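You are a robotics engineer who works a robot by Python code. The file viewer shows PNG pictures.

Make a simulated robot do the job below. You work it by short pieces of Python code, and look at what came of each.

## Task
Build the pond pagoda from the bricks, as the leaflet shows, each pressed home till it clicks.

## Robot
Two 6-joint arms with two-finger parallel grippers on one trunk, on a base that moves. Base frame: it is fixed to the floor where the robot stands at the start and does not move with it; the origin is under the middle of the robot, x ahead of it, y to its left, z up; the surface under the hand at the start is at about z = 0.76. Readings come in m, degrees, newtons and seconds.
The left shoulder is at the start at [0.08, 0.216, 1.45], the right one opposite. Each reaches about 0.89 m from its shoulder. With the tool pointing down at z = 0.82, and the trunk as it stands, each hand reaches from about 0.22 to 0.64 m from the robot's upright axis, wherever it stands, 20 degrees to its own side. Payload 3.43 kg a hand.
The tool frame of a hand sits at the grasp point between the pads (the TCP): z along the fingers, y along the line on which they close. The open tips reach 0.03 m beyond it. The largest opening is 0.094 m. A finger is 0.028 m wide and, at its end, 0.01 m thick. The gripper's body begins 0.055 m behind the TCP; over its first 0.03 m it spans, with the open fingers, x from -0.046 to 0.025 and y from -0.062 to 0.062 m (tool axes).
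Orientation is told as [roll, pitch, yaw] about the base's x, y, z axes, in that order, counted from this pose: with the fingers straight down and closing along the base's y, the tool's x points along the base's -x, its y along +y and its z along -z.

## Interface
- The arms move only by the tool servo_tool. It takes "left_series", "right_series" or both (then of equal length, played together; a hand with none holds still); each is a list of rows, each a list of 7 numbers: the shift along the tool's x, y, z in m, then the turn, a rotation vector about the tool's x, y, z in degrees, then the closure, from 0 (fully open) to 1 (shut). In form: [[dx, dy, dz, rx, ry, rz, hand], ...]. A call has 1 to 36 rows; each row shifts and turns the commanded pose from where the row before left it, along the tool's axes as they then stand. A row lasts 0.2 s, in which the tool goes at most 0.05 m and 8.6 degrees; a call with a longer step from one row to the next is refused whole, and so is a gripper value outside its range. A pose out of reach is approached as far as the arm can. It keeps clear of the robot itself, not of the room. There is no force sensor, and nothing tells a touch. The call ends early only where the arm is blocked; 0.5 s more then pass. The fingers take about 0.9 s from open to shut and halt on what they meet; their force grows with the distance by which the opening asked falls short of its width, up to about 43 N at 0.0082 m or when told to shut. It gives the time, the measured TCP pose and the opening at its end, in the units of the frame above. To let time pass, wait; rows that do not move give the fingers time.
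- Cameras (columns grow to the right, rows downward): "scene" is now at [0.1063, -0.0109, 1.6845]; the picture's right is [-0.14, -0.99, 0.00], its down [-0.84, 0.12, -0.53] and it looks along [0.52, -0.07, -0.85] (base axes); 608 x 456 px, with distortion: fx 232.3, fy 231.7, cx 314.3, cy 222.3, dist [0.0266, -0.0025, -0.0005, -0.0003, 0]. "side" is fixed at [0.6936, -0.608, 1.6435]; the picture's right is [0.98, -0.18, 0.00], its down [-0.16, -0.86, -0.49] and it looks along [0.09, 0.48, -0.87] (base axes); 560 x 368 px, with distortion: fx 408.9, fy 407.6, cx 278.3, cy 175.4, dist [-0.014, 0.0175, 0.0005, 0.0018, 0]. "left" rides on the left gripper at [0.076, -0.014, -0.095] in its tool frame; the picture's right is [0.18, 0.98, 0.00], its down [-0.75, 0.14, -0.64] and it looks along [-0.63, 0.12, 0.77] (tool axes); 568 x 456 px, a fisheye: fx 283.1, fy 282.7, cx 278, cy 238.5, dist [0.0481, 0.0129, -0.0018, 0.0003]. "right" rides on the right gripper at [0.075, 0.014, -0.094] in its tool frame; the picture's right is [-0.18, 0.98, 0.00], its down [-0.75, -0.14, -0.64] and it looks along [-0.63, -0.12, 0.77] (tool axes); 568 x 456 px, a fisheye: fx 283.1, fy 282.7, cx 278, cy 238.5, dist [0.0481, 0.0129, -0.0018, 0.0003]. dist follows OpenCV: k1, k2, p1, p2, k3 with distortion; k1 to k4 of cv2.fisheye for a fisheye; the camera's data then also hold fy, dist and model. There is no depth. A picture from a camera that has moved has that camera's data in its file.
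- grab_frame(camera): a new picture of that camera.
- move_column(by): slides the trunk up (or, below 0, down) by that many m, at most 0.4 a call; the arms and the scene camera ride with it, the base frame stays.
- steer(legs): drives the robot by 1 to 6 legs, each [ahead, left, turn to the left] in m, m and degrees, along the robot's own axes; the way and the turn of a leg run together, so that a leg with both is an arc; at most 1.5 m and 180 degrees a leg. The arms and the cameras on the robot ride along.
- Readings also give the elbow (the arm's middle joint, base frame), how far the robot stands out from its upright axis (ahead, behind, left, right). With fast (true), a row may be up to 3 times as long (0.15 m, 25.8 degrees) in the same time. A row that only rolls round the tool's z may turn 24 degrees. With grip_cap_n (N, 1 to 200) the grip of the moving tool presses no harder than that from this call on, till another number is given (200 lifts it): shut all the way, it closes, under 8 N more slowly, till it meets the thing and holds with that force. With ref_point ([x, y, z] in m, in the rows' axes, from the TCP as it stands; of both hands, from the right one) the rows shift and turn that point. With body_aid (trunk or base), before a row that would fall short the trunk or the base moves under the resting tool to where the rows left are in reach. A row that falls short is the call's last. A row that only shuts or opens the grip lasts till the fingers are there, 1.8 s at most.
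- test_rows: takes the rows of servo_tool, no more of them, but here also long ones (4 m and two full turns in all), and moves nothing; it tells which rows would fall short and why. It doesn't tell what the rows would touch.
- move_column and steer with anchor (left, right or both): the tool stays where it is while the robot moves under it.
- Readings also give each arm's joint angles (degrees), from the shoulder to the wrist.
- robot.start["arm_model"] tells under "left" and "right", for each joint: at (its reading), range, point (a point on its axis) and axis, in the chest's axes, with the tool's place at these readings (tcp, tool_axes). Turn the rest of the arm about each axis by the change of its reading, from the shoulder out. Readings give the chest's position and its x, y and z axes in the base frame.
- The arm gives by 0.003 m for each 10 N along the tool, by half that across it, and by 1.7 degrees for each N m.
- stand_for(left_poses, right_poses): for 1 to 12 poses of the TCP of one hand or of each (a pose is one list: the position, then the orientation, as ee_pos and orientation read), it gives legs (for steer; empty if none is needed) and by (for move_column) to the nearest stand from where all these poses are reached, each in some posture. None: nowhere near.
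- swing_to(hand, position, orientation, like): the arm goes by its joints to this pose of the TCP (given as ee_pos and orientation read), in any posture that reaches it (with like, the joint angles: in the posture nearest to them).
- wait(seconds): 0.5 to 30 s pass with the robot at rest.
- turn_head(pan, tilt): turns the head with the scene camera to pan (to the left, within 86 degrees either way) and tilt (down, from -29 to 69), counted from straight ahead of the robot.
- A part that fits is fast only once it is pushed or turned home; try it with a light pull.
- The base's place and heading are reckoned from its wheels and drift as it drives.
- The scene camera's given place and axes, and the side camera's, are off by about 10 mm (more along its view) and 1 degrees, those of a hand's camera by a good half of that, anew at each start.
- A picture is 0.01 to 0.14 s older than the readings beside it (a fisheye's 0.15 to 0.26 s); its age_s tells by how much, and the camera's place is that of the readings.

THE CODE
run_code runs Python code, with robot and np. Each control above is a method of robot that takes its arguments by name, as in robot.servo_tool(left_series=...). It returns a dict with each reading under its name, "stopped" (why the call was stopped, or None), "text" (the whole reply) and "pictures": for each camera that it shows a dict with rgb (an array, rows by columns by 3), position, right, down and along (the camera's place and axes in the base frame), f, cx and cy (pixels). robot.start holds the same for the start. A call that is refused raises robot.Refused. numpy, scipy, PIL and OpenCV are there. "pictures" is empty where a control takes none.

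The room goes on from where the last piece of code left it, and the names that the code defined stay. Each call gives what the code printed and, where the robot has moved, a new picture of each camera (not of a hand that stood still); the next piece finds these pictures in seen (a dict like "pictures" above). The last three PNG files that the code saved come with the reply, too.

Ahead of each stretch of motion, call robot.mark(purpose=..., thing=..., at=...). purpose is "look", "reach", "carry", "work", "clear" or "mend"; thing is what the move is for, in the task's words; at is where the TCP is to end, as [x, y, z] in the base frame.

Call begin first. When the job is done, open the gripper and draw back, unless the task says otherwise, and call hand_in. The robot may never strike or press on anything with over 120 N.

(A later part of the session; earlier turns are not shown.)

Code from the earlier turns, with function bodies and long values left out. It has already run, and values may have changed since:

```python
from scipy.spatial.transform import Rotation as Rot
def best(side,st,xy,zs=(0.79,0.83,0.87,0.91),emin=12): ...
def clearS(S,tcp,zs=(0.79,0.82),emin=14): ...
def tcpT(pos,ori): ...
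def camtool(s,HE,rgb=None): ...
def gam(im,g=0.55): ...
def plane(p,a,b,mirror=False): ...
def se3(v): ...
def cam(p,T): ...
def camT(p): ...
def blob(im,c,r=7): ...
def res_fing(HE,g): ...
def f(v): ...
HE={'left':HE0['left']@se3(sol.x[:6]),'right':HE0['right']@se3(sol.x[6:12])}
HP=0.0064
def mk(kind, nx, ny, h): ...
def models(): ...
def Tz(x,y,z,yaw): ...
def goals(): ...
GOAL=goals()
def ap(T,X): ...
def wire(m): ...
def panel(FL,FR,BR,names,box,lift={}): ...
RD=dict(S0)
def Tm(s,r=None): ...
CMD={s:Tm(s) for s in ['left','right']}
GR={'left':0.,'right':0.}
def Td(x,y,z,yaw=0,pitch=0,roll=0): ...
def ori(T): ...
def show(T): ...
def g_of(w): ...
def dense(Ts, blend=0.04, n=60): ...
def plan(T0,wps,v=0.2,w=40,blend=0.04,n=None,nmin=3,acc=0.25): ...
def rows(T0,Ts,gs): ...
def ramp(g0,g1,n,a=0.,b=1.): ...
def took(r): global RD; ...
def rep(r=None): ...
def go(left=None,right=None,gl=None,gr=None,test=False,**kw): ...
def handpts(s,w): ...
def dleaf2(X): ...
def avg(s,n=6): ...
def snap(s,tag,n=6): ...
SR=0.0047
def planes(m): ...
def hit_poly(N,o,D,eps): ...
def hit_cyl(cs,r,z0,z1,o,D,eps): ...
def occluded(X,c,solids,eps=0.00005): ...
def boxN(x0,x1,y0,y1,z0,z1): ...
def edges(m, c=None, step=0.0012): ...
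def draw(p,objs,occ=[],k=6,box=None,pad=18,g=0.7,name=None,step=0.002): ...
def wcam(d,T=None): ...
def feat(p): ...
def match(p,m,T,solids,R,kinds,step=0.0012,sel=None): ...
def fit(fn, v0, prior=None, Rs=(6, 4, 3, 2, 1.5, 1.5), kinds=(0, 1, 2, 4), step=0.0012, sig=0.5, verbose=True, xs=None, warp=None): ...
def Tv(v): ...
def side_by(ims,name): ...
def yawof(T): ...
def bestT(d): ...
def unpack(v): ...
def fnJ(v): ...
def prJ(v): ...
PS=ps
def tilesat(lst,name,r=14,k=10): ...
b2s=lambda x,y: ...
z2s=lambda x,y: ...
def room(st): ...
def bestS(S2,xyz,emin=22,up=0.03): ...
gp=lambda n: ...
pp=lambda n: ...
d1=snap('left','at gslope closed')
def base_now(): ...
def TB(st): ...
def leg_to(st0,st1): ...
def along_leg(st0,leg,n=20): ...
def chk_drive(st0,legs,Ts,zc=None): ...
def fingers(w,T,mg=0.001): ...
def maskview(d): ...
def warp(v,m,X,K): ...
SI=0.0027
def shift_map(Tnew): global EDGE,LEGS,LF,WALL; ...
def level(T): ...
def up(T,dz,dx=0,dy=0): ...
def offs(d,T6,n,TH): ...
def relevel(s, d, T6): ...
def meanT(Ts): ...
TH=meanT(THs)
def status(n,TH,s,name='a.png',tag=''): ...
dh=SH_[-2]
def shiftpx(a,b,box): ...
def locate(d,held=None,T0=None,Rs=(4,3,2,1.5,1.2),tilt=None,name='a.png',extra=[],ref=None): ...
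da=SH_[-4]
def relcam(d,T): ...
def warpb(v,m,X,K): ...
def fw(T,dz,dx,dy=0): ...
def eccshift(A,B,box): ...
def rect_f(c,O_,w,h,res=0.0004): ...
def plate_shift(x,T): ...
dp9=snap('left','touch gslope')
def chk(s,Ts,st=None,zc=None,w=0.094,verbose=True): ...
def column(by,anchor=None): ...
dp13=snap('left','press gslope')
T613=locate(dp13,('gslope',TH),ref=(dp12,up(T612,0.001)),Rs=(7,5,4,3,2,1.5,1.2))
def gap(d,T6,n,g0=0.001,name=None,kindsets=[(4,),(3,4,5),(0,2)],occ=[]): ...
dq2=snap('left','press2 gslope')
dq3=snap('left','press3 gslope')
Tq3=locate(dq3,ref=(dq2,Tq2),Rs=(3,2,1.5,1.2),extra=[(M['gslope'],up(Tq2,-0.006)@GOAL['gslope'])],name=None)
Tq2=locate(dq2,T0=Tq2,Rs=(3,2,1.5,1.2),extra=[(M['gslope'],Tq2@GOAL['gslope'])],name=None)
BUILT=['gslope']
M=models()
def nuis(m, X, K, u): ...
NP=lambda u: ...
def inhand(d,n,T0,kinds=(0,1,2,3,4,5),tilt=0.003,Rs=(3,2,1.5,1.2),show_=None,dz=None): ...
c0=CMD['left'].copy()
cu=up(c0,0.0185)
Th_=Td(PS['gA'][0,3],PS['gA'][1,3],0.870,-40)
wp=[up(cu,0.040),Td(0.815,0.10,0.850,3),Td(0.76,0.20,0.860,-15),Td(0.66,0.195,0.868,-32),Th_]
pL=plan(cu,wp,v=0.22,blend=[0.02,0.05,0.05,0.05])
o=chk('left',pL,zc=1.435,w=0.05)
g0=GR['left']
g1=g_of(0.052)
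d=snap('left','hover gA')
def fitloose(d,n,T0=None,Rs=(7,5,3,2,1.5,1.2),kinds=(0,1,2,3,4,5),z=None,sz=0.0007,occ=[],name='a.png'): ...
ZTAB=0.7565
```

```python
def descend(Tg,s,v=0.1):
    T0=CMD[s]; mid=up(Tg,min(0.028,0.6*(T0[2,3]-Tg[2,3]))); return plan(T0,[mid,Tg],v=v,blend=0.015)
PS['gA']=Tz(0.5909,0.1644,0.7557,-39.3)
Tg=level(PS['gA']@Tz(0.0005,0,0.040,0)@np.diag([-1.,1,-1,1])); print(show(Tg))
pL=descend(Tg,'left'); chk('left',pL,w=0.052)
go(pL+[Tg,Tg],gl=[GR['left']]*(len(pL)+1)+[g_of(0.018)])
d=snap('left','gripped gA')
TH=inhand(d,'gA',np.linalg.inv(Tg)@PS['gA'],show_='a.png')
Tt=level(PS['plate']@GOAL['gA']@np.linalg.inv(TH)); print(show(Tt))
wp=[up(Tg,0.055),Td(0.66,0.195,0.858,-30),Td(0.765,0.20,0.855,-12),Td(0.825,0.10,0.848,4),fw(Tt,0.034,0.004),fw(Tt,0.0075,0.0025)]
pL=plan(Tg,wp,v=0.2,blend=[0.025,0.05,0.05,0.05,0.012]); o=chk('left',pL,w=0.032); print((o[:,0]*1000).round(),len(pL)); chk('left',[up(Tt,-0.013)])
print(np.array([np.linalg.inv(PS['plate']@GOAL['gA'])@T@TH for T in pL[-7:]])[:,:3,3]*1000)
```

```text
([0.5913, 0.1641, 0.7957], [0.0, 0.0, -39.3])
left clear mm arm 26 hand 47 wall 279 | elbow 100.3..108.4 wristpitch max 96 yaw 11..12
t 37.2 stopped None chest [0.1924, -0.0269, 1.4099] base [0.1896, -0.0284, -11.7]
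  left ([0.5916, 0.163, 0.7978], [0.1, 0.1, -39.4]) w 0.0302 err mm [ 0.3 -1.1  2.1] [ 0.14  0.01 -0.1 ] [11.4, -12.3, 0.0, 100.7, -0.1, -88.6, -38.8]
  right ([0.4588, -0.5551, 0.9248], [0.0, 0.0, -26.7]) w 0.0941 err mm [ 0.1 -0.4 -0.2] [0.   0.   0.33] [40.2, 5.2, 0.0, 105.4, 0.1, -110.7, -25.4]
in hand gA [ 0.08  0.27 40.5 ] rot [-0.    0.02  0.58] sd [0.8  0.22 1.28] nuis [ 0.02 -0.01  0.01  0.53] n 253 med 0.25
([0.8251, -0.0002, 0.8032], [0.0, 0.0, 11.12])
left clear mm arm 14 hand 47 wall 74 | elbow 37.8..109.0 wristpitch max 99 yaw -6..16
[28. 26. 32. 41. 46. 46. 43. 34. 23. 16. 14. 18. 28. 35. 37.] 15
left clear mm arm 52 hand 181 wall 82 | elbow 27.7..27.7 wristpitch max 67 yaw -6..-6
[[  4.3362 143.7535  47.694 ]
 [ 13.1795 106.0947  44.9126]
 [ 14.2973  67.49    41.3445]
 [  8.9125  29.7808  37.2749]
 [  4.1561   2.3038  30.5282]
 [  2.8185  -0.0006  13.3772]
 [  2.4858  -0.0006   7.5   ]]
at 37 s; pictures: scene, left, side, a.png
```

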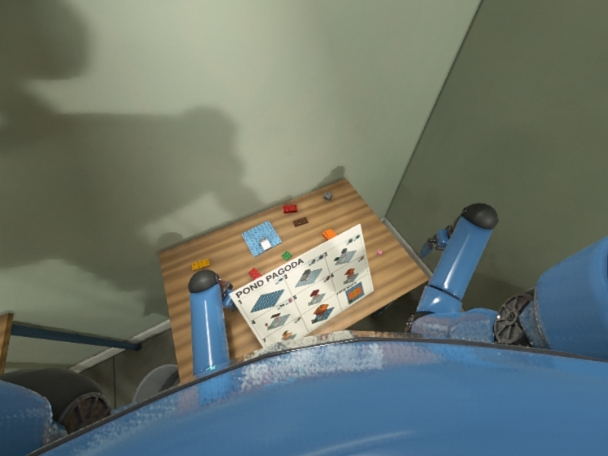

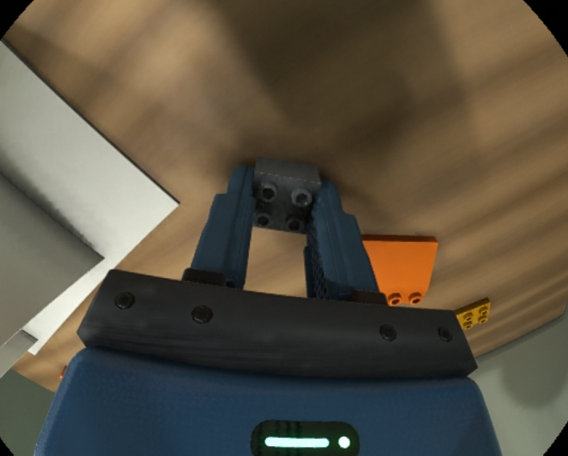

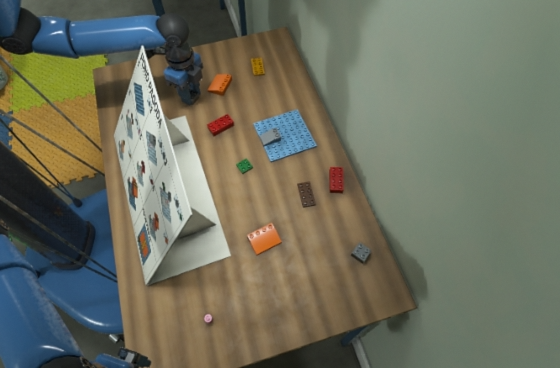

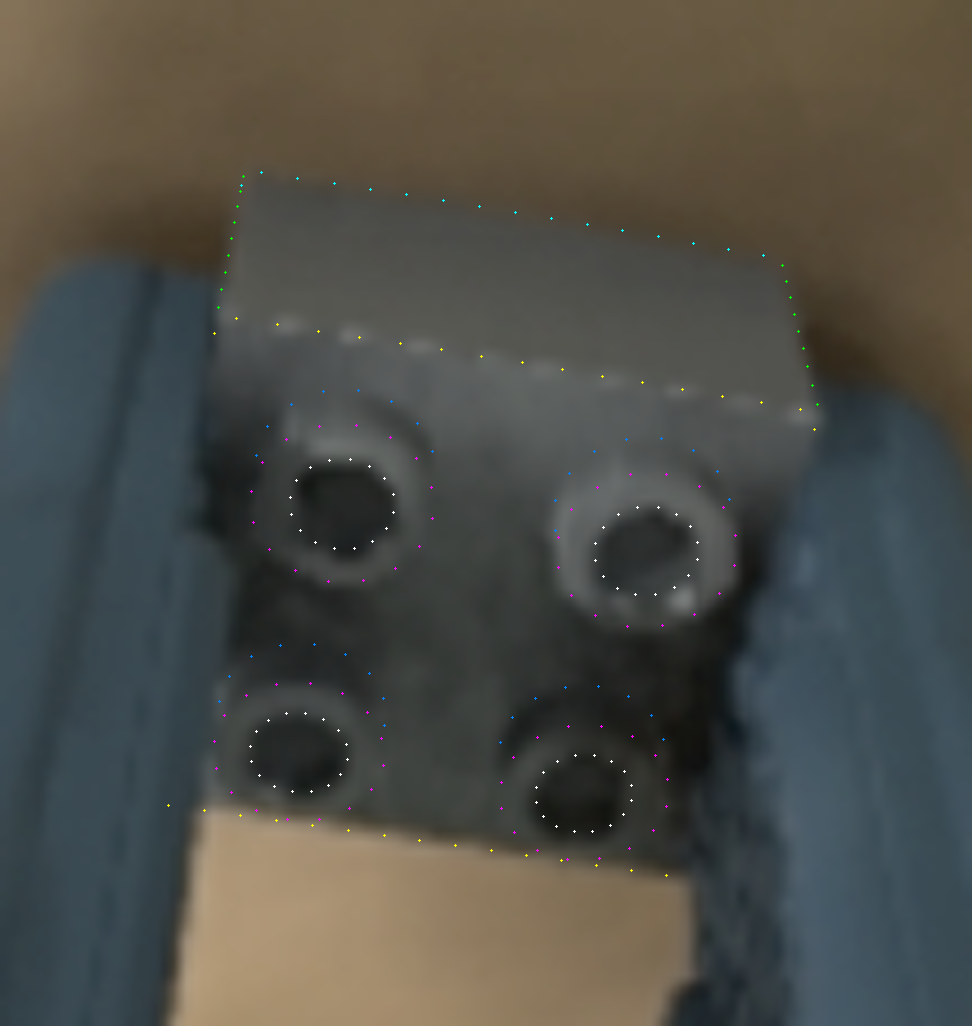

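```python
TH=np.diag([-1.,1,-1,1]); TH[:3,3]=[0.00008,0.00027,0.0405]
Tt=level(PS['plate']@GOAL['gA']@np.linalg.inv(TH))
wp=[up(Tg,0.055),Td(0.66,0.195,0.855,-30),Td(0.775,0.20,0.848,-12),Td(0.845,0.105,0.836,4),fw(Tt,0.028,0.0045),fw(Tt,0.0075,0.0025)]
pL=plan(Tg,wp,v=0.19,blend=[0.025,0.05,0.05,0.05,0.012]); o=chk('left',pL,w=0.032); print((o[:,0]*1000).round(),len(pL))
print((np.array([np.linalg.inv(PS['plate']@GOAL['gA'])@T@TH for T in pL[-7:]])[:,:3,3]*1000).round(1))
assert o[:,0].min()>0.018
robot.mark(purpose='carry',thing='grey 2x2 brick',at=Tt[:3,3].round(4).tolist())
go(pL+[pL[-1]]*2)
def measure(s,n,TH,T0=None,ref=None,name='a.png',Rs=(6,4,3,2,1.5,1.2),dz=None):
    d=snap(s,'place '+n); TH2=inhand(d,n,TH,dz=dz); T6=locate(d,(n,TH2),T0=T0,ref=ref,name=name,Rs=Rs); E=offs(d,T6,n,TH2); return d,TH2,T6,E
d,TH2,T6,E=measure('left','gA',TH); offs(d,T6,'gA',TH);
```

```text
left clear mm arm 26 hand 47 wall 59 | elbow 37.8..108.8 wristpitch max 99 yaw -6..16
[28. 26. 30. 40. 45. 46. 45. 41. 33. 27. 27. 27. 26. 30. 35. 37.] 16
[[ 23.4 136.4  37. ]
 [ 31.2 101.   33.7]
 [ 27.6  64.8  31.2]
 [ 15.8  30.8  29.5]
 [  6.3   5.1  27.2]
 [  3.    0.   13. ]
 [  2.5  -0.    7.5]]
t 40.9 stopped None chest [0.1924, -0.0269, 1.4099] base [0.1896, -0.0284, -11.7]
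  left ([0.8252, 0.0002, 0.812], [0.3, 0.3, 11.5]) w 0.0302 err mm [-2.4 -0.1  1.3] [ 0.23  0.35 -0.2 ] [-6.2, 36.0, 0.0, 38.2, -0.2, -74.6, 29.6]
  right ([0.4588, -0.5551, 0.9247], [0.0, 0.0, -26.7]) w 0.0941 err mm [ 0.1 -0.4 -0.3] [0.   0.   0.33] [40.2, 5.2, 0.0, 105.4, 0.1, -110.7, -25.4]
in hand gA [ 0.58  0.08 39.37] rot [-0.    0.01  0.03] sd [0.83 0.23 1.3 ] nuis [ 0.02  0.03 -0.04  0.46] n 236 med 0.28
fit [(0, 0, 1606, 0.27), (0, 1, 183, 0.19)]
plate [ 0.8248 -0.0017  0.7564] yaw 12.09 tilt [-0.12 -0.12] sd [0.07 0.05 0.12]
brick rel. to its seat mm [2.62 1.34 8.56] deg [ 0.12  0.13 -0.37]
brick rel. to its seat mm [3.12 1.53 7.43] deg [ 0.12  0.12 -0.39]
at 41 s; pictures: scene, left, side, a.png
```

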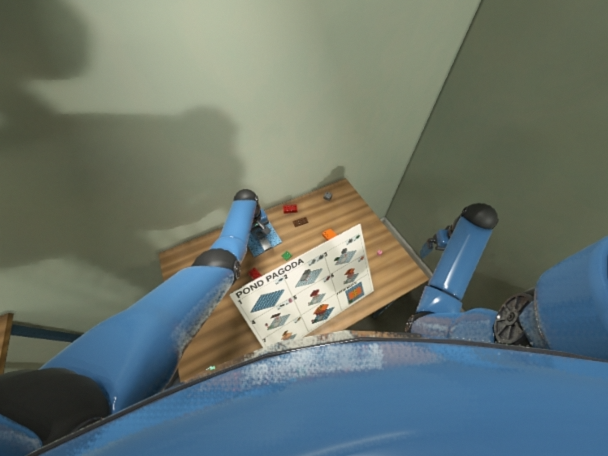

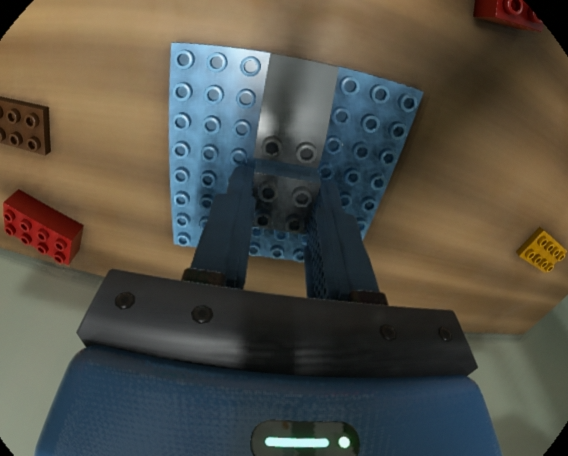

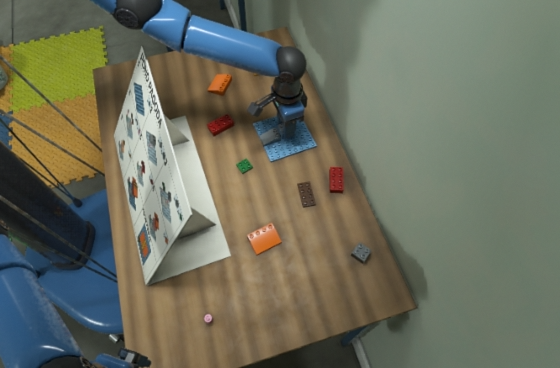

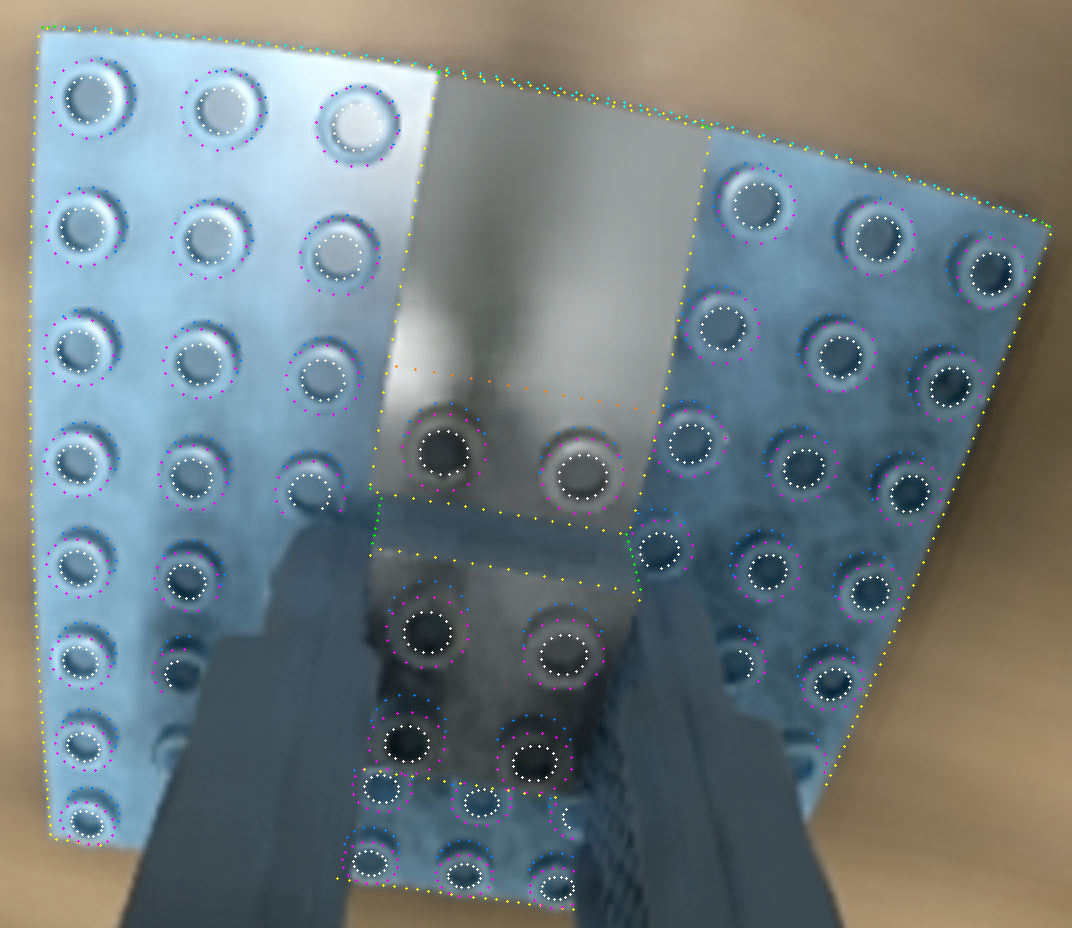

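```python
def setdown(s,n,TH,T6,gap_end=0.002,bias=(0,0),hov=0.0058):
    Tt=level(T6@GOAL[n]@np.linalg.inv(TH)); e=T6[:3,:3]@np.array([bias[0],bias[1],0]); Tt=up(Tt,0,e[0],e[1])
    g=(np.linalg.inv(T6@GOAL[n])@CMD[s]@TH)[2,3]; hov=min(hov,g)
    seq=[up(Tt,(g+hov)/2+0.0004),up(Tt,hov),up(Tt,hov-0.0008),up(Tt,(hov+gap_end)/2-0.0003),up(Tt,gap_end),up(Tt,gap_end),up(Tt,gap_end)]
    robot.mark(purpose='work',thing=THING[n],at=Tt[:3,3].round(4).tolist())
    go(**{s:seq}); return Tt
THING={'gslope':'grey slope brick','gA':'grey 2x2 brick','gB':'second grey 2x2 brick','green':'green 2x2 plate','brown':'brown 2x4 plate','pink':'pink round brick','redA':'red 2x4 brick','redB':'second red 2x4 brick','orA':'orange slope brick','orB':'second orange slope brick','yel':'yellow 2x4 plate'}
TH=meanT([TH,TH2]); PS['plate']=Tz(*T6[:3,3],yawof(T6))
Tt=setdown('left','gA',TH,T6,bias=(0.0001,0))
d,TH2,T6,E=measure('left','gA',TH,T0=up(T6,-0.001)); offs(d,T6,'gA',TH); gap(d,T6,'gA',0.003,occ=[(M['gslope'],T6@GOAL['gslope'])])
```

```text
t 42.4 stopped None chest [0.1919, -0.0269, 1.4099] base [0.1896, -0.0284, -11.7]
  left ([0.8246, -0.003, 0.8078], [0.1, 0.2, 12.0]) w 0.0302 err mm [-0.5 -1.3  3.1] [ 0.06  0.22 -0.08] [-6.4, 36.1, 0.0, 37.2, -0.1, -73.7, 30.3]
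  right ([0.4585, -0.5551, 0.9248], [0.0, -0.1, -26.7]) w 0.0941 err mm [-0.2 -0.4 -0.2] [-0.05 -0.09  0.33] [40.2, 5.2, 0.0, 105.4, 0.1, -110.6, -25.4]
in hand gA [ 0.47  0.14 39.57] rot [ 0.    0.01 -0.14] sd [0.81 0.23 1.27] nuis [ 0.    0.04 -0.03  0.5 ] n 240 med 0.25
fit [(0, 0, 1576, 0.25), (0, 1, 182, 0.21)]
plate [ 0.8243 -0.0014  0.7536] yaw 12.00 tilt [-0.05  0.01] sd [0.07 0.05 0.12]
brick rel. to its seat mm [ 0.31 -0.26  5.14] deg [ 0.05 -0.   -0.06]
brick rel. to its seat mm [ 0.45 -0.22  4.78] deg [ 0.05 -0.01  0.09]
gA gap mm ['(4,) 2.67 (0.25, n 53)', '(3, 4, 5) 2.55 (0.45, n 119)', '(0, 2) 5.54 (0.21, n 67)']
at 42 s; pictures: scene, left, side, a.png
```

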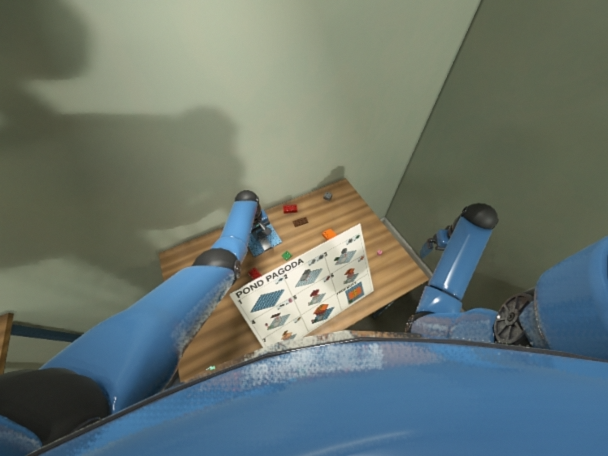

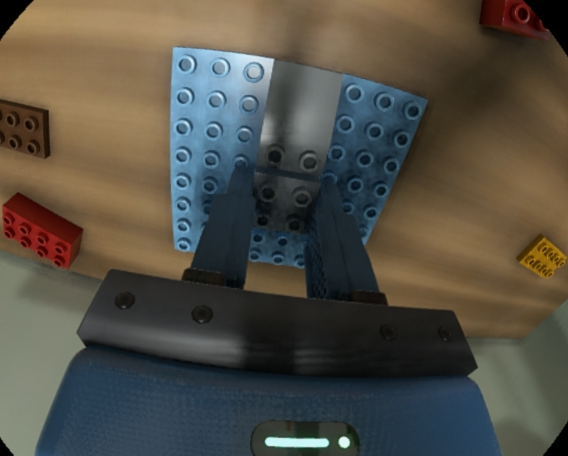

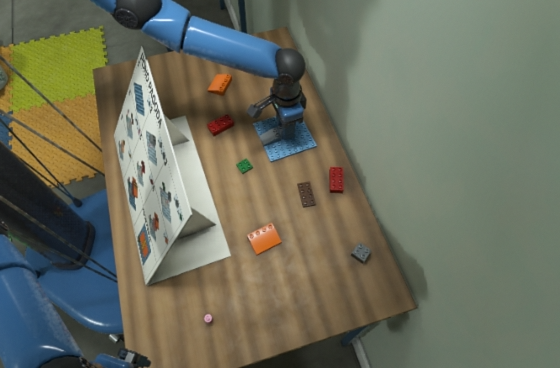

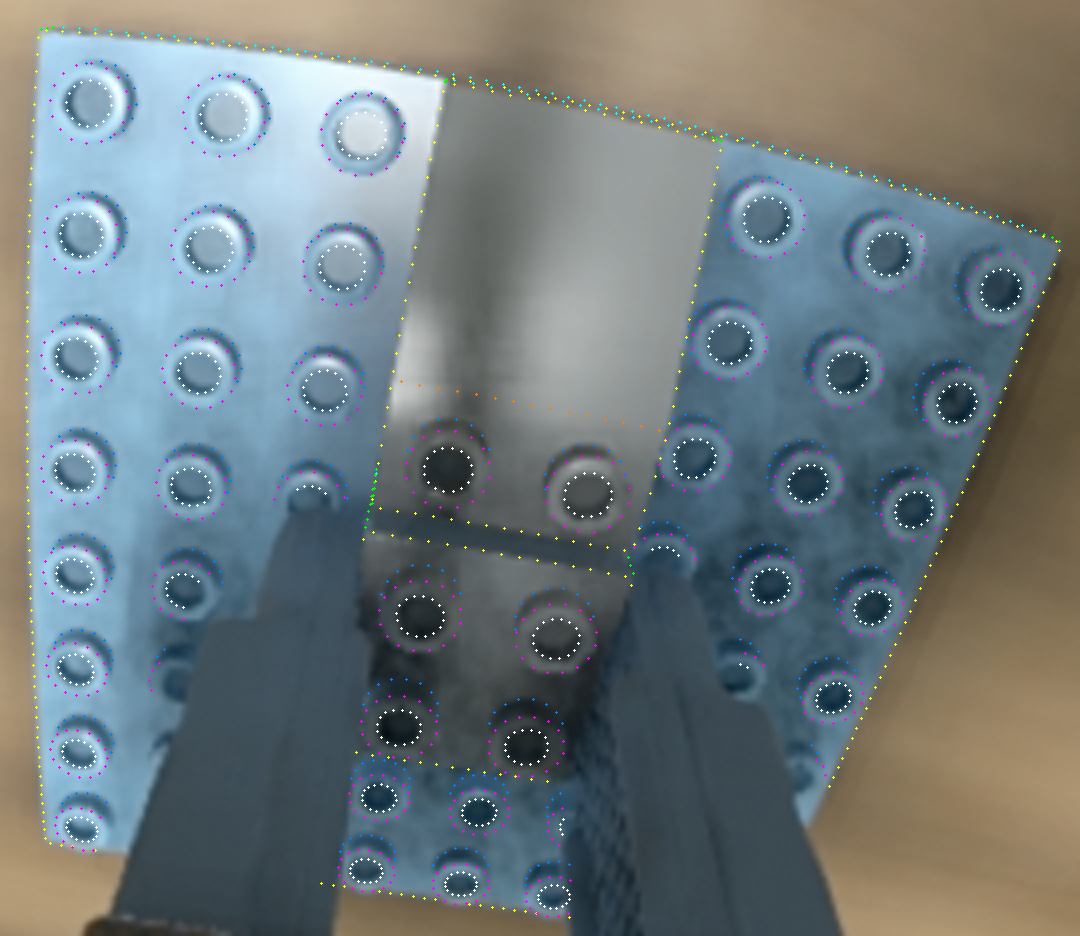

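```python
c0=CMD['left'].copy(); dprev=d; Tprev=T6
go([fw(c0,0.0026,-0.0003,0.0001),fw(c0,0.0026,-0.0008,0.0002),fw(c0,0.0015,-0.0008,0.0002),fw(c0,-0.0005,-0.0008,0.0002),fw(c0,-0.002,-0.0008,0.0002),fw(c0,-0.002,-0.0008,0.0002),fw(c0,-0.002,-0.0008,0.0002)])
d,TH2,T6,E=measure('left','gA',TH,ref=(dprev,up(Tprev,0.0005))); offs(d,T6,'gA',TH); print(RD['chest axes'])
```

```text
t 43.9 stopped None chest [0.1909, -0.0271, 1.4091] base [0.1896, -0.0284, -11.7]
  left ([0.8232, -0.0011, 0.8067], [0.2, 0.1, 12.0]) w 0.0302 err mm [-1.1  0.5  4. ] [ 0.17  0.14 -0.08] [-6.4, 36.1, 0.0, 36.9, -0.2, -73.4, 30.4]
  right ([0.4582, -0.555, 0.9248], [0.1, -0.1, -26.7]) w 0.0941 err mm [-0.5 -0.3 -0.2] [ 0.04 -0.13  0.33] [40.2, 5.2, 0.0, 105.4, 0.1, -110.6, -25.4]
in hand gA [ 0.46  0.15 39.54] rot [-0.    0.01 -0.05] sd [0.82 0.23 1.28] nuis [ 0.01  0.05 -0.03  0.49] n 236 med 0.24
fit [(0, 0, 1563, 0.26), (0, 1, 165, 0.19)]
plate [ 0.8243 -0.0013  0.7529] yaw 12.02 tilt [-0.16  0.05] sd [0.07 0.05 0.12]
brick rel. to its seat mm [-0.61 -0.2   3.9 ] deg [ 0.15 -0.04  0.01]
brick rel. to its seat mm [-0.47 -0.18  3.51] deg [ 0.15 -0.05  0.07]
[[0.978, -0.2084, 0.0005], [0.2084, 0.978, 0.0002], [-0.0006, 0.0, 1.0]]
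at 44 s; pictures: scene, side, a.png
```

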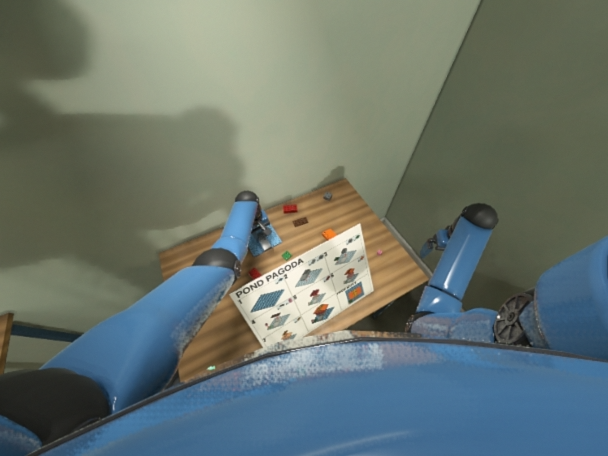

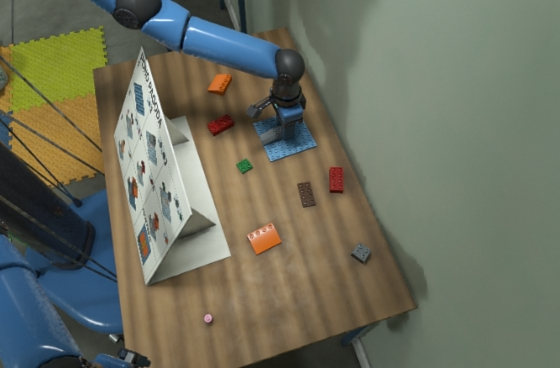

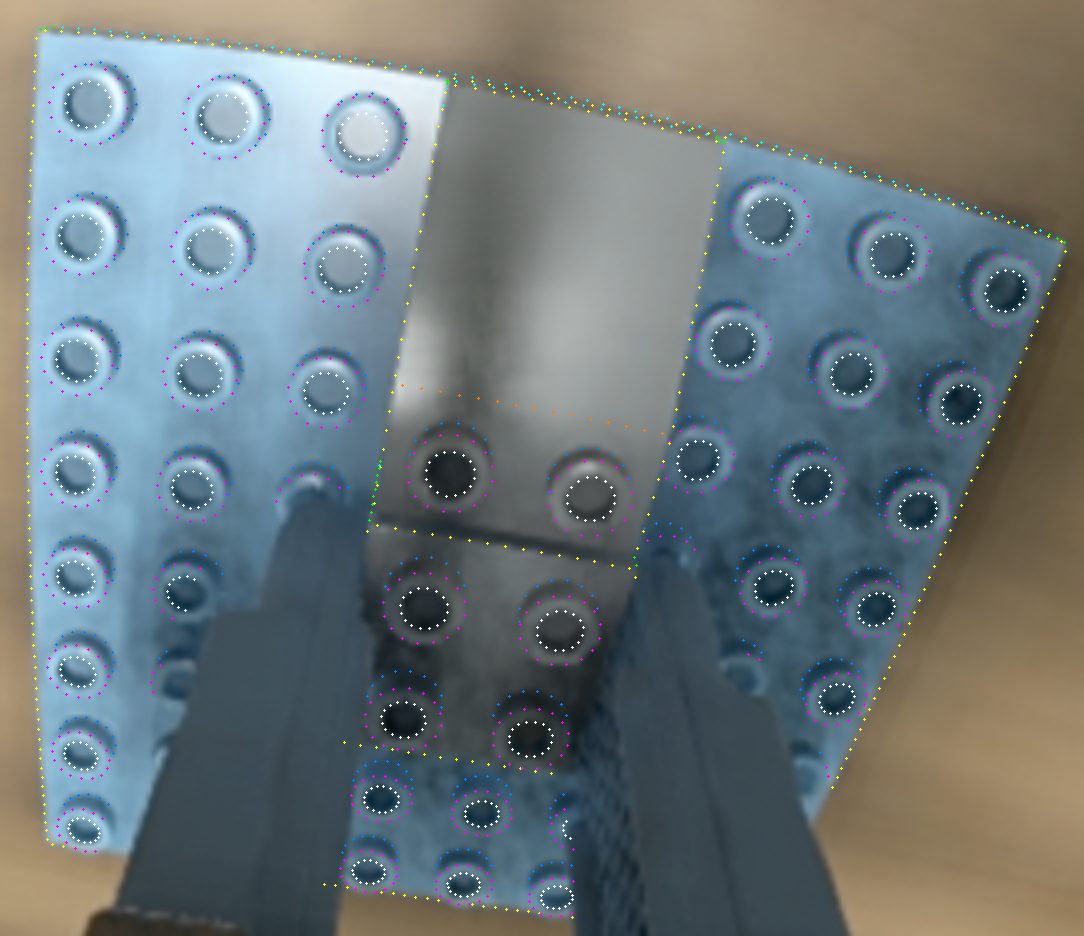

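```python
def press(s,dz,n=4):
    c0=CMD[s].copy(); go(**{s:[up(c0,-dz*f) for f in (0.2,0.5,0.8,1,1,1)]}); return c0
def seated(s,n,dprev,Tprev,sink,g0=0.0003,name='a.png'):
    d=snap(s,'pressed '+n); T0=d['cmd']@np.linalg.inv(dprev['cmd'])@up(Tprev,sink)
    T6=locate(d,T0=T0,Rs=(6,4,3,2,1.5,1.2),extra=[(M[n],T0@GOAL[n])],name=None)
    gap(d,T6,n,g0,name=name,occ=[(M[b],T6@GOAL[b]) for b in BUILT]); print('tool above plate top mm %.2f'%(((np.linalg.inv(d['cmd'])@T6@Tz(*(np.linalg.inv(T6)@d['cmd'])[:2,3],HP,0))[2,3])*1000),'chest pitch',RD['chest axes'][2]); return d,T6
dprev,Tprev=d,T6; print((np.linalg.inv(T6)@d['cmd'])[2,3]-HP)
press('left',0.012)
d,T6=seated('left','gA',dprev,Tprev,0.0028)
```

```text
0.043448918663412786
t 45.3 stopped None chest [0.1865, -0.0271, 1.4107] base [0.1895, -0.0284, -11.7]
  left ([0.8229, -0.0021, 0.8047], [0.1, 0.1, 12.0]) w 0.0302 err mm [-1.4 -0.5 14. ] [ 0.08  0.12 -0.08] [-6.3, 38.3, 0.0, 31.9, -0.1, -70.7, 30.2]
  right ([0.4548, -0.5547, 0.9255], [0.1, -0.2, -26.8]) w 0.0941 err mm [-3.9  0.   0.5] [-0.   -0.22  0.23] [40.2, 5.2, 0.0, 105.4, 0.1, -110.7, -25.4]
fit [(0, 0, 1550, 0.24), (0, 1, 177, 0.29)]
plate [ 0.8243 -0.0013  0.7438] yaw 12.05 tilt [-0.04  0.02] sd [0.07 0.05 0.11]
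gA gap mm ['(4,) 0.09 (0.30, n 64)', '(3, 4, 5) 0.10 (0.30, n 154)', '(0, 2) 0.10 (0.38, n 57)']
tool above plate top mm 40.48 chest pitch [-0.004, 0.0002, 1.0]
at 45 s; pictures: scene, right, side, a.png
```

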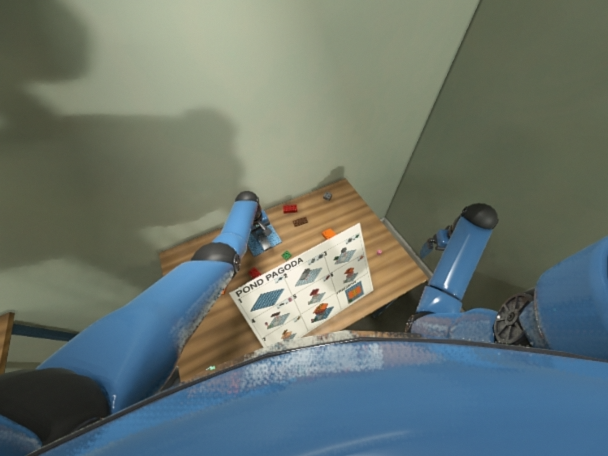

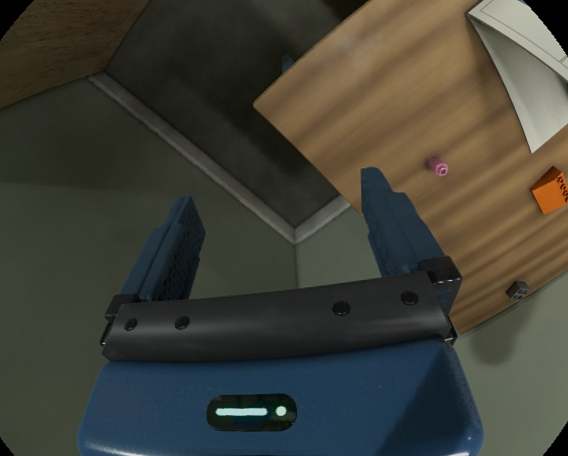

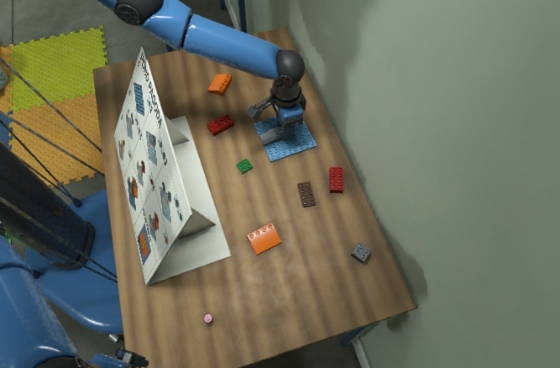

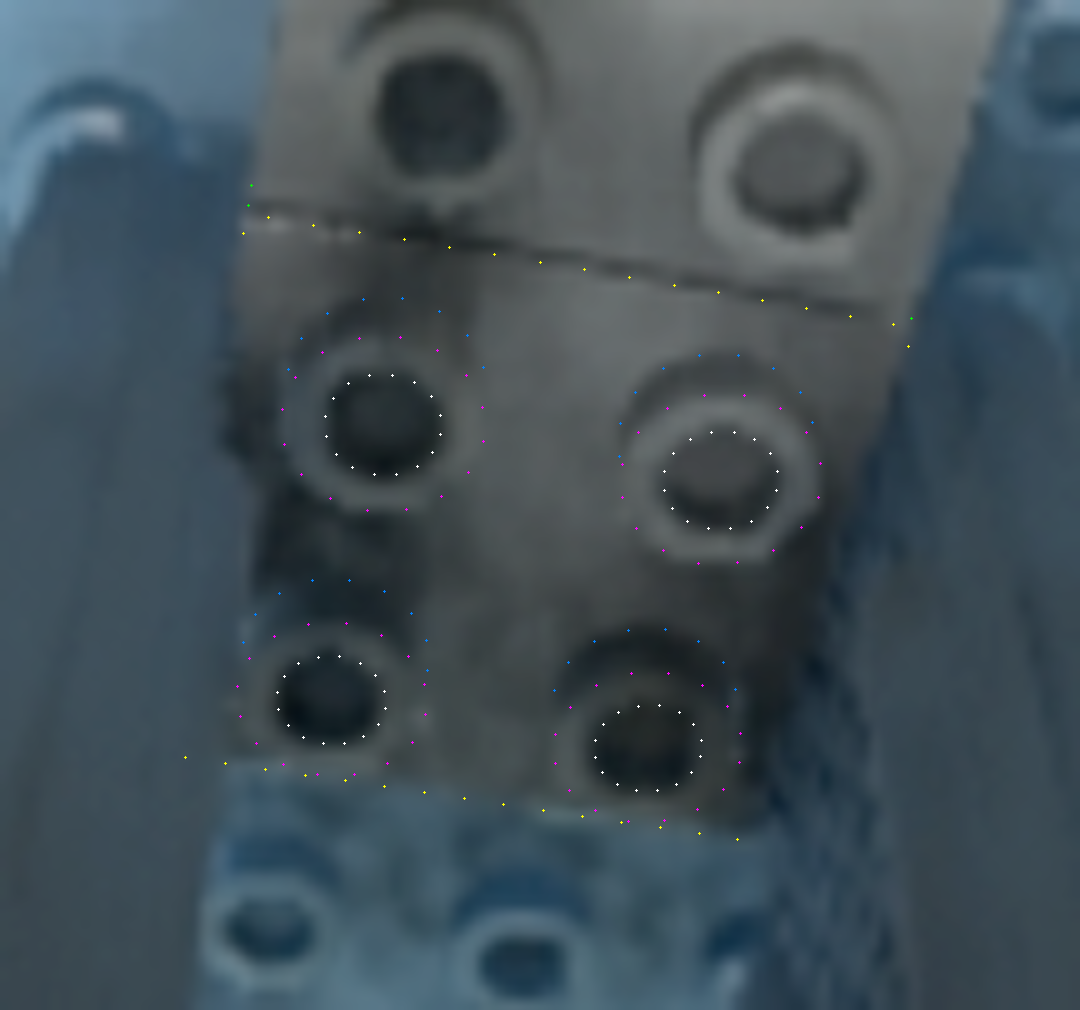

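```python
BUILT=['gslope','gA']; PS['plate']=Tz(0.8243,-0.0013,0.7564,12.03)
c0=CMD['left'].copy(); cu=up(c0,0.0125)
Tg0=Td(0.7086,-0.0790,0.7912,24.8)
for by in [0.07,0.08,0.085]:
    zc=1.41+by; print(zc)
    pL=plan(up(cu,by),[Td(0.76,-0.045,0.85,19),up(Tg0,0.038)],v=0.15); o=chk('left',pL,zc=zc,w=0.052); print((o[:,0]*1000).round())
    o=chk('left',[up(Tg0,z) for z in (0,0.01,0.02,0.03,0.04)],zc=zc,w=0.052); print((o[:,0]*1000).round(),o[:,3].round())
    Tq_=level(PS['plate']@GOAL['green']@Tz(0,0,0.0345,0)@np.diag([-1.,1,-1,1]))
    o=chk('left',[up(Tq_,z) for z in (-0.004,0,0.01,0.02,0.03,0.04)],zc=zc,w=0.052); print((o[:,0]*1000).round(),o[:,3].round())
```

```text
1.48
left clear mm arm 21 hand 80 wall 87 | elbow 37.0..52.3 wristpitch max 75 yaw -20..-7
[99. 88. 72. 56. 41. 30. 23. 21.]
left clear mm arm 17 hand 79 wall 204 | elbow 35.7..53.0 wristpitch max 75 yaw -20..-20
[18. 17. 17. 19. 21.] [36. 41. 46. 49. 53.]
left clear mm arm 41 hand 121 wall 135 | elbow 32.7..52.6 wristpitch max 75 yaw -4..-4
[51. 49. 44. 42. 41. 41.] [33. 35. 41. 45. 49. 53.]
1.49
left clear mm arm 28 hand 80 wall 87 | elbow 36.7..48.7 wristpitch max 73 yaw -20..-7
[109.  99.  83.  66.  50.  38.  30.  28.]
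left clear mm arm 25 hand 79 wall 204 | elbow 28.5..49.5 wristpitch max 72 yaw -20..-20
[29. 26. 25. 26. 28.] [28. 36. 41. 46. 49.]
left clear mm arm 50 hand 121 wall 135 | elbow 24.0..49.1 wristpitch max 73 yaw -4..-4
[70. 65. 57. 54. 51. 50.] [24. 28. 35. 41. 45. 49.]
1.4949999999999999
left clear mm arm 31 hand 80 wall 87 | elbow 36.6..46.8 wristpitch max 72 yaw -20..-7
[114. 104.  88.  72.  55.  42.  34.  31.]
left clear mm arm 30 hand 79 wall 204 | elbow 23.2..47.6 wristpitch max 71 yaw -20..-20
[36. 31. 30. 30. 32.] [23. 32. 39. 43. 48.]
left clear mm arm -1000 hand -1000 wall -1000 | elbow -0.7..47.2 wristpitch max 71 yaw -4..0
[-1000.    76.    65.    60.    57.    55.] [-1. 23. 32. 38. 43. 47.]
at 45 s; pictures: none, as the robot has not moved
```

```python
def release(s,n,over,w):
    c0=CMD[s].copy(); cu=up(c0,over); g0=GR[s]
    robot.mark(purpose='clear',thing=THING[n],at=up(cu,0.03)[:3,3].round(4).tolist())
    go(**{s:[up(c0,over*0.45),up(c0,over*0.85),cu,cu],'gl' if s=='left' else 'gr':[g0,g0,g0,g_of(w)]}); return cu
cu=release('left','gA',0.0125,0.050)
column(0.077)
robot.mark(purpose='reach',thing=THING['green'],at=Tg0[:3,3].round(4).tolist())
pL=plan(CMD['left'],[Td(0.76,-0.045,0.85,19),up(Tg0,0.036)],v=0.15); chk('left',pL,w=0.05)
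go(pL+[pL[-1]]*2)
d=snap('left','hover green')
T6=locate(d,name='b.png',Rs=(7,5,3,2,1.5,1.2),tilt=0.004)
print('table under green by the plate',(T6@np.linalg.inv(PS['plate'])@PS['green'])[2,3]-PS['green'][2,3]+PS['plate'][2,3])
fitloose(d,'green',T0=Tz(0.7086,-0.079,0.7565,24.8),sz=0.004,name=None); T=fitloose(d,'green',T0=Tz(0.7086,-0.079,0.7565,24.8),z=T6[2,3],sz=0.0004)
```

```text
t 46.6 stopped None chest [0.1916, -0.0279, 1.4099] base [0.1896, -0.0284, -11.7]
  left ([0.8212, -0.0015, 0.8036], [0.1, 0.2, 12.0]) w 0.0503 err mm [-3.1  0.1  0.4] [ 0.06  0.22 -0.08] [-6.4, 36.1, 0.0, 36.5, -0.1, -72.8, 30.3]
  right ([0.4583, -0.5566, 0.9264], [0.1, 0.0, -26.8]) w 0.0941 err mm [-0.4 -1.9  1.4] [ 0.09 -0.05  0.23] [40.2, 5.3, 0.0, 105.5, 0.1, -110.8, -25.4]
t 48.1 stopped None chest [0.1923, -0.0281, 1.4858] base [0.1896, -0.0284, -11.7]
  left ([0.8219, -0.0028, 0.8813], [0.1, 0.1, 12.0]) w 0.0503 err mm [-2.4 -1.2  1.1] [ 0.08  0.12 -0.08] [-6.4, 36.0, 0.0, 36.9, -0.1, -73.1, 30.4]
  right ([0.4578, -0.5552, 1.0024], [0.1, 0.0, -26.8]) w 0.0941 err mm [-0.9 -0.5  0.4] [ 0.09 -0.05  0.23] [40.2, 5.3, 0.0, 105.5, 0.1, -110.8, -25.4]
[[0.978, -0.2084, -0.0002], [0.2084, 0.978, 0.0001], [0.0002, -0.0001, 1.0]]
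left clear mm arm 24 hand 81 wall 87 | elbow 37.4..49.6 wristpitch max 74 yaw -20..-7
t 50.2 stopped None chest [0.1924, -0.0281, 1.4858] base [0.1896, -0.0284, -11.7]
  left ([0.7064, -0.0783, 0.8279], [0.4, 0.2, 24.3]) w 0.0503 err mm [-2.2  0.7  0.7] [ 0.28  0.35 -0.5 ] [-20.1, 22.3, 0.0, 50.0, 0.0, -72.6, 56.4]
  right ([0.458, -0.5553, 1.0027], [0.1, 0.0, -26.8]) w 0.0941 err mm [-0.7 -0.6  0.7] [ 0.09 -0.05  0.23] [40.2, 5.3, 0.0, 105.5, 0.1, -110.8, -25.4]
fit [(0, 0, 400, 0.31), (0, 1, 54, 0.16)]
plate [ 0.8247 -0.0014  0.7555] yaw 12.09 tilt [ 0.02 -0.01] sd [0.76 0.47 0.84]
table under green by the plate 0.7554864708534605
green [ 0.7088 -0.078   0.7549] yaw 25.36 sd [0.66 0.48 1.72] nuis [-0.07  0.04 -0.07  0.61] n 287 med 0.21
green [ 0.7086 -0.0781  0.7555] yaw 25.40 sd [0.2  0.16 0.39] nuis [-0.1   0.04 -0.08  0.62] n 288 med 0.21
at 50 s; pictures: scene, right, left, side, b.png, a.png
```

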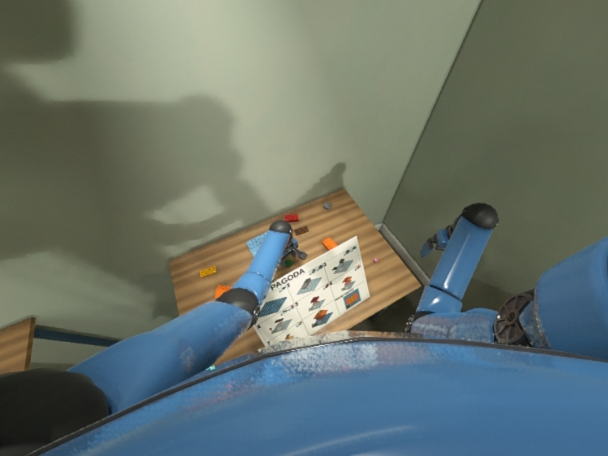

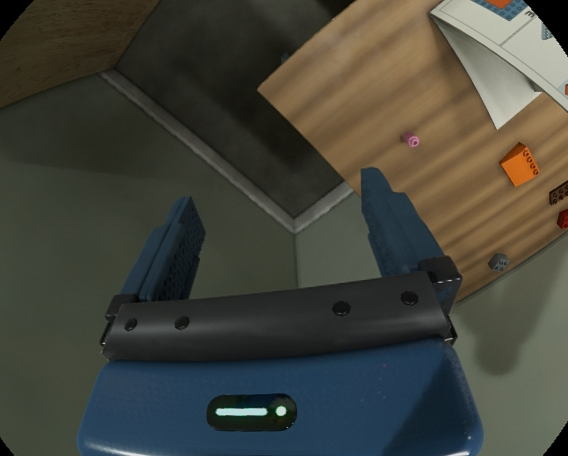

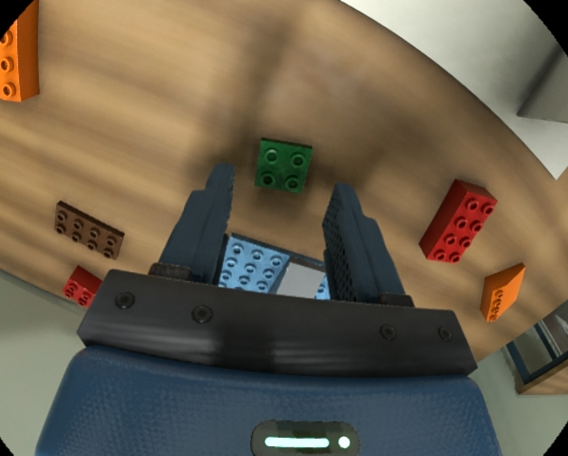

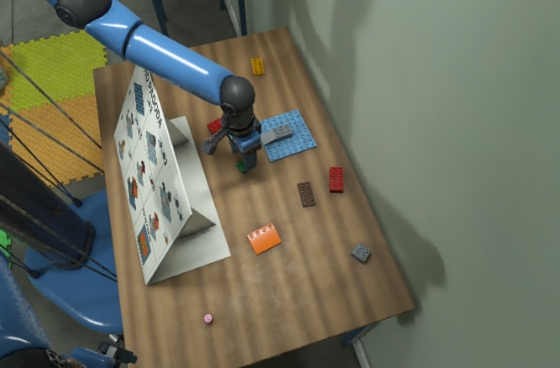

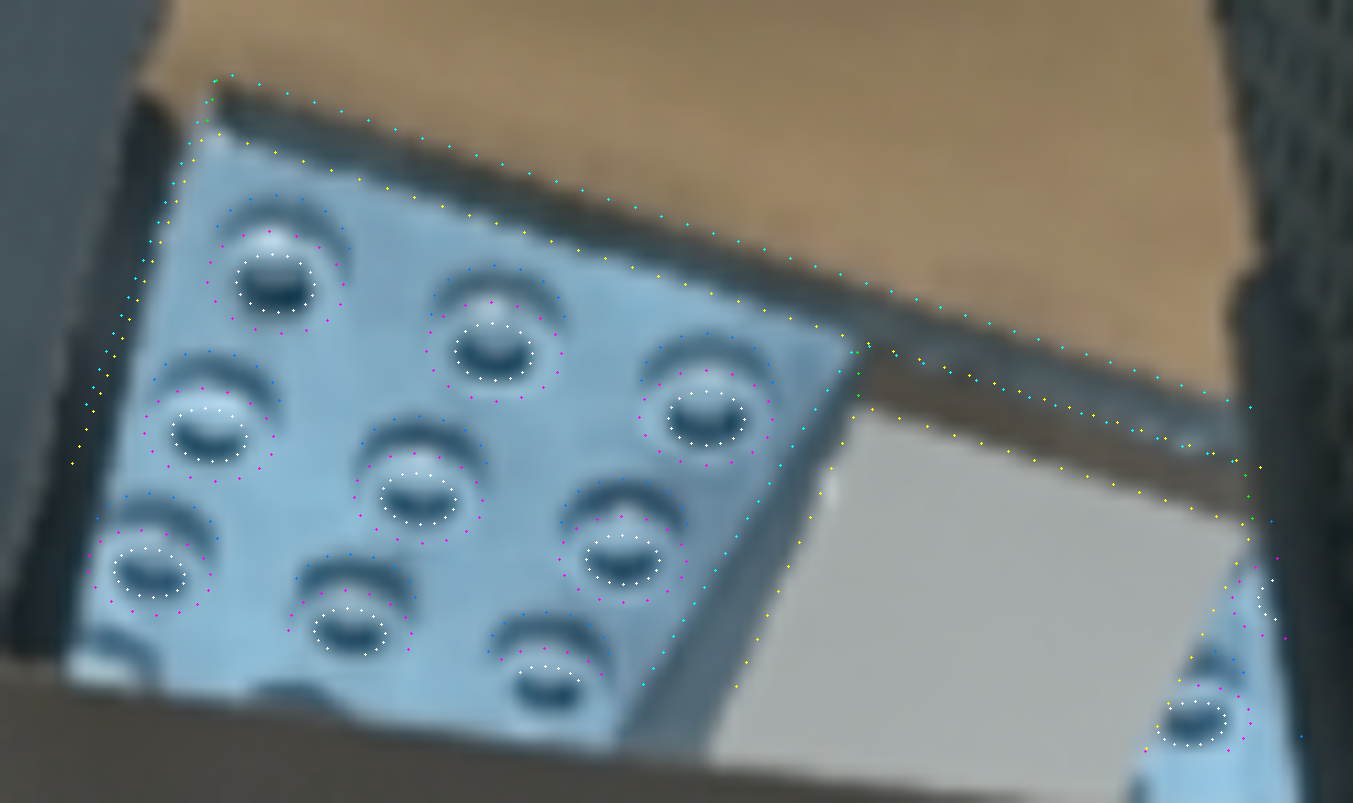

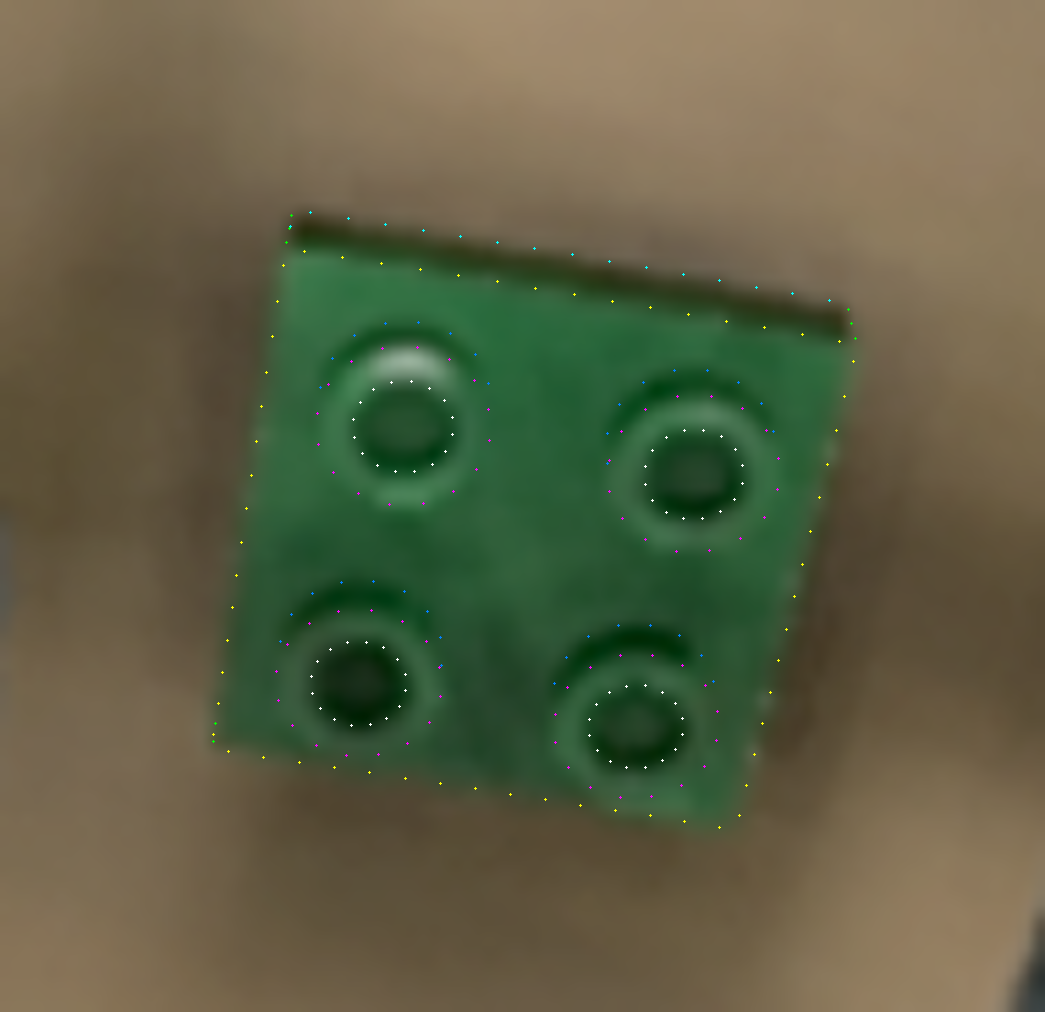

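```python
FL_=np.diag([-1.,1,-1,1])
PS['green']=T
Tg=level(T@Tz(0.0,-0.0002,0.0347,0)@FL_); print(show(Tg))
pL=descend(Tg,'left',v=0.08); chk('left',pL,w=0.05)
go(pL+[Tg,Tg],gl=ramp(GR['left'],g_of(0.044),len(pL)+2,0,0.5))
d=snap('left','at green')
THo=inhand(d,'green',np.linalg.inv(Tg)@T,show_='a.png')
T6=locate(d,name=None,Rs=(5,3,2,1.5,1.2),tilt=0.003)
```

```text
([0.7086, -0.0783, 0.7902], [0.0, 0.0, 25.4])
left clear mm arm 22 hand 84 wall 204 | elbow 31.3..47.8 wristpitch max 71 yaw -20..-20
t 51.5 stopped None chest [0.1922, -0.0281, 1.4858] base [0.1896, -0.0284, -11.7]
  left ([0.7056, -0.0784, 0.7923], [0.3, 0.2, 25.3]) w 0.0441 err mm [-3.  -0.1  2.1] [ 0.19  0.31 -0.1 ] [-20.1, 28.5, 0.0, 32.0, 0.0, -60.9, 57.4]
  right ([0.4578, -0.5553, 1.0027], [0.1, 0.0, -26.8]) w 0.0941 err mm [-0.9 -0.6  0.7] [ 0.09 -0.05  0.23] [40.2, 5.3, 0.0, 105.5, 0.1, -110.8, -25.4]
in hand green [ 0.    0.8  34.13] rot [-0.    0.   -0.24] sd [0.79 0.19 1.32] nuis [ 0.03  0.02 -0.09  0.81] n 330 med 0.29
Traceback (most recent call last):
  File "code67", line 9, in <module>
    T6=locate(d,name=None,Rs=(5,3,2,1.5,1.2),tilt=0.003)
  File "code37", line 7, in locate
    v,s_=fit(fn,np.zeros(6),prior=lambda v:v[3:5]/(tilt or 0.02),Rs=Rs,kinds=(0,2,3,4,5),step=0.0016)
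         ~~~^^^^^^^^^^^^^^^^^^^^^^^^^^^^^^^^^^^^^^^^^^^^^^^^^^^^^^^^^^^^^^^^^^^^^^^^^^^^^^^^^^^^^^^^^
  File "code19", line 46, in fit
    wt=np.concatenate([c['w'] for _,_,c in C]); rw=np.ones_like(wt)
ValueError: need at least one array to concatenate
at 52 s; pictures: scene, left, side, a.png
```

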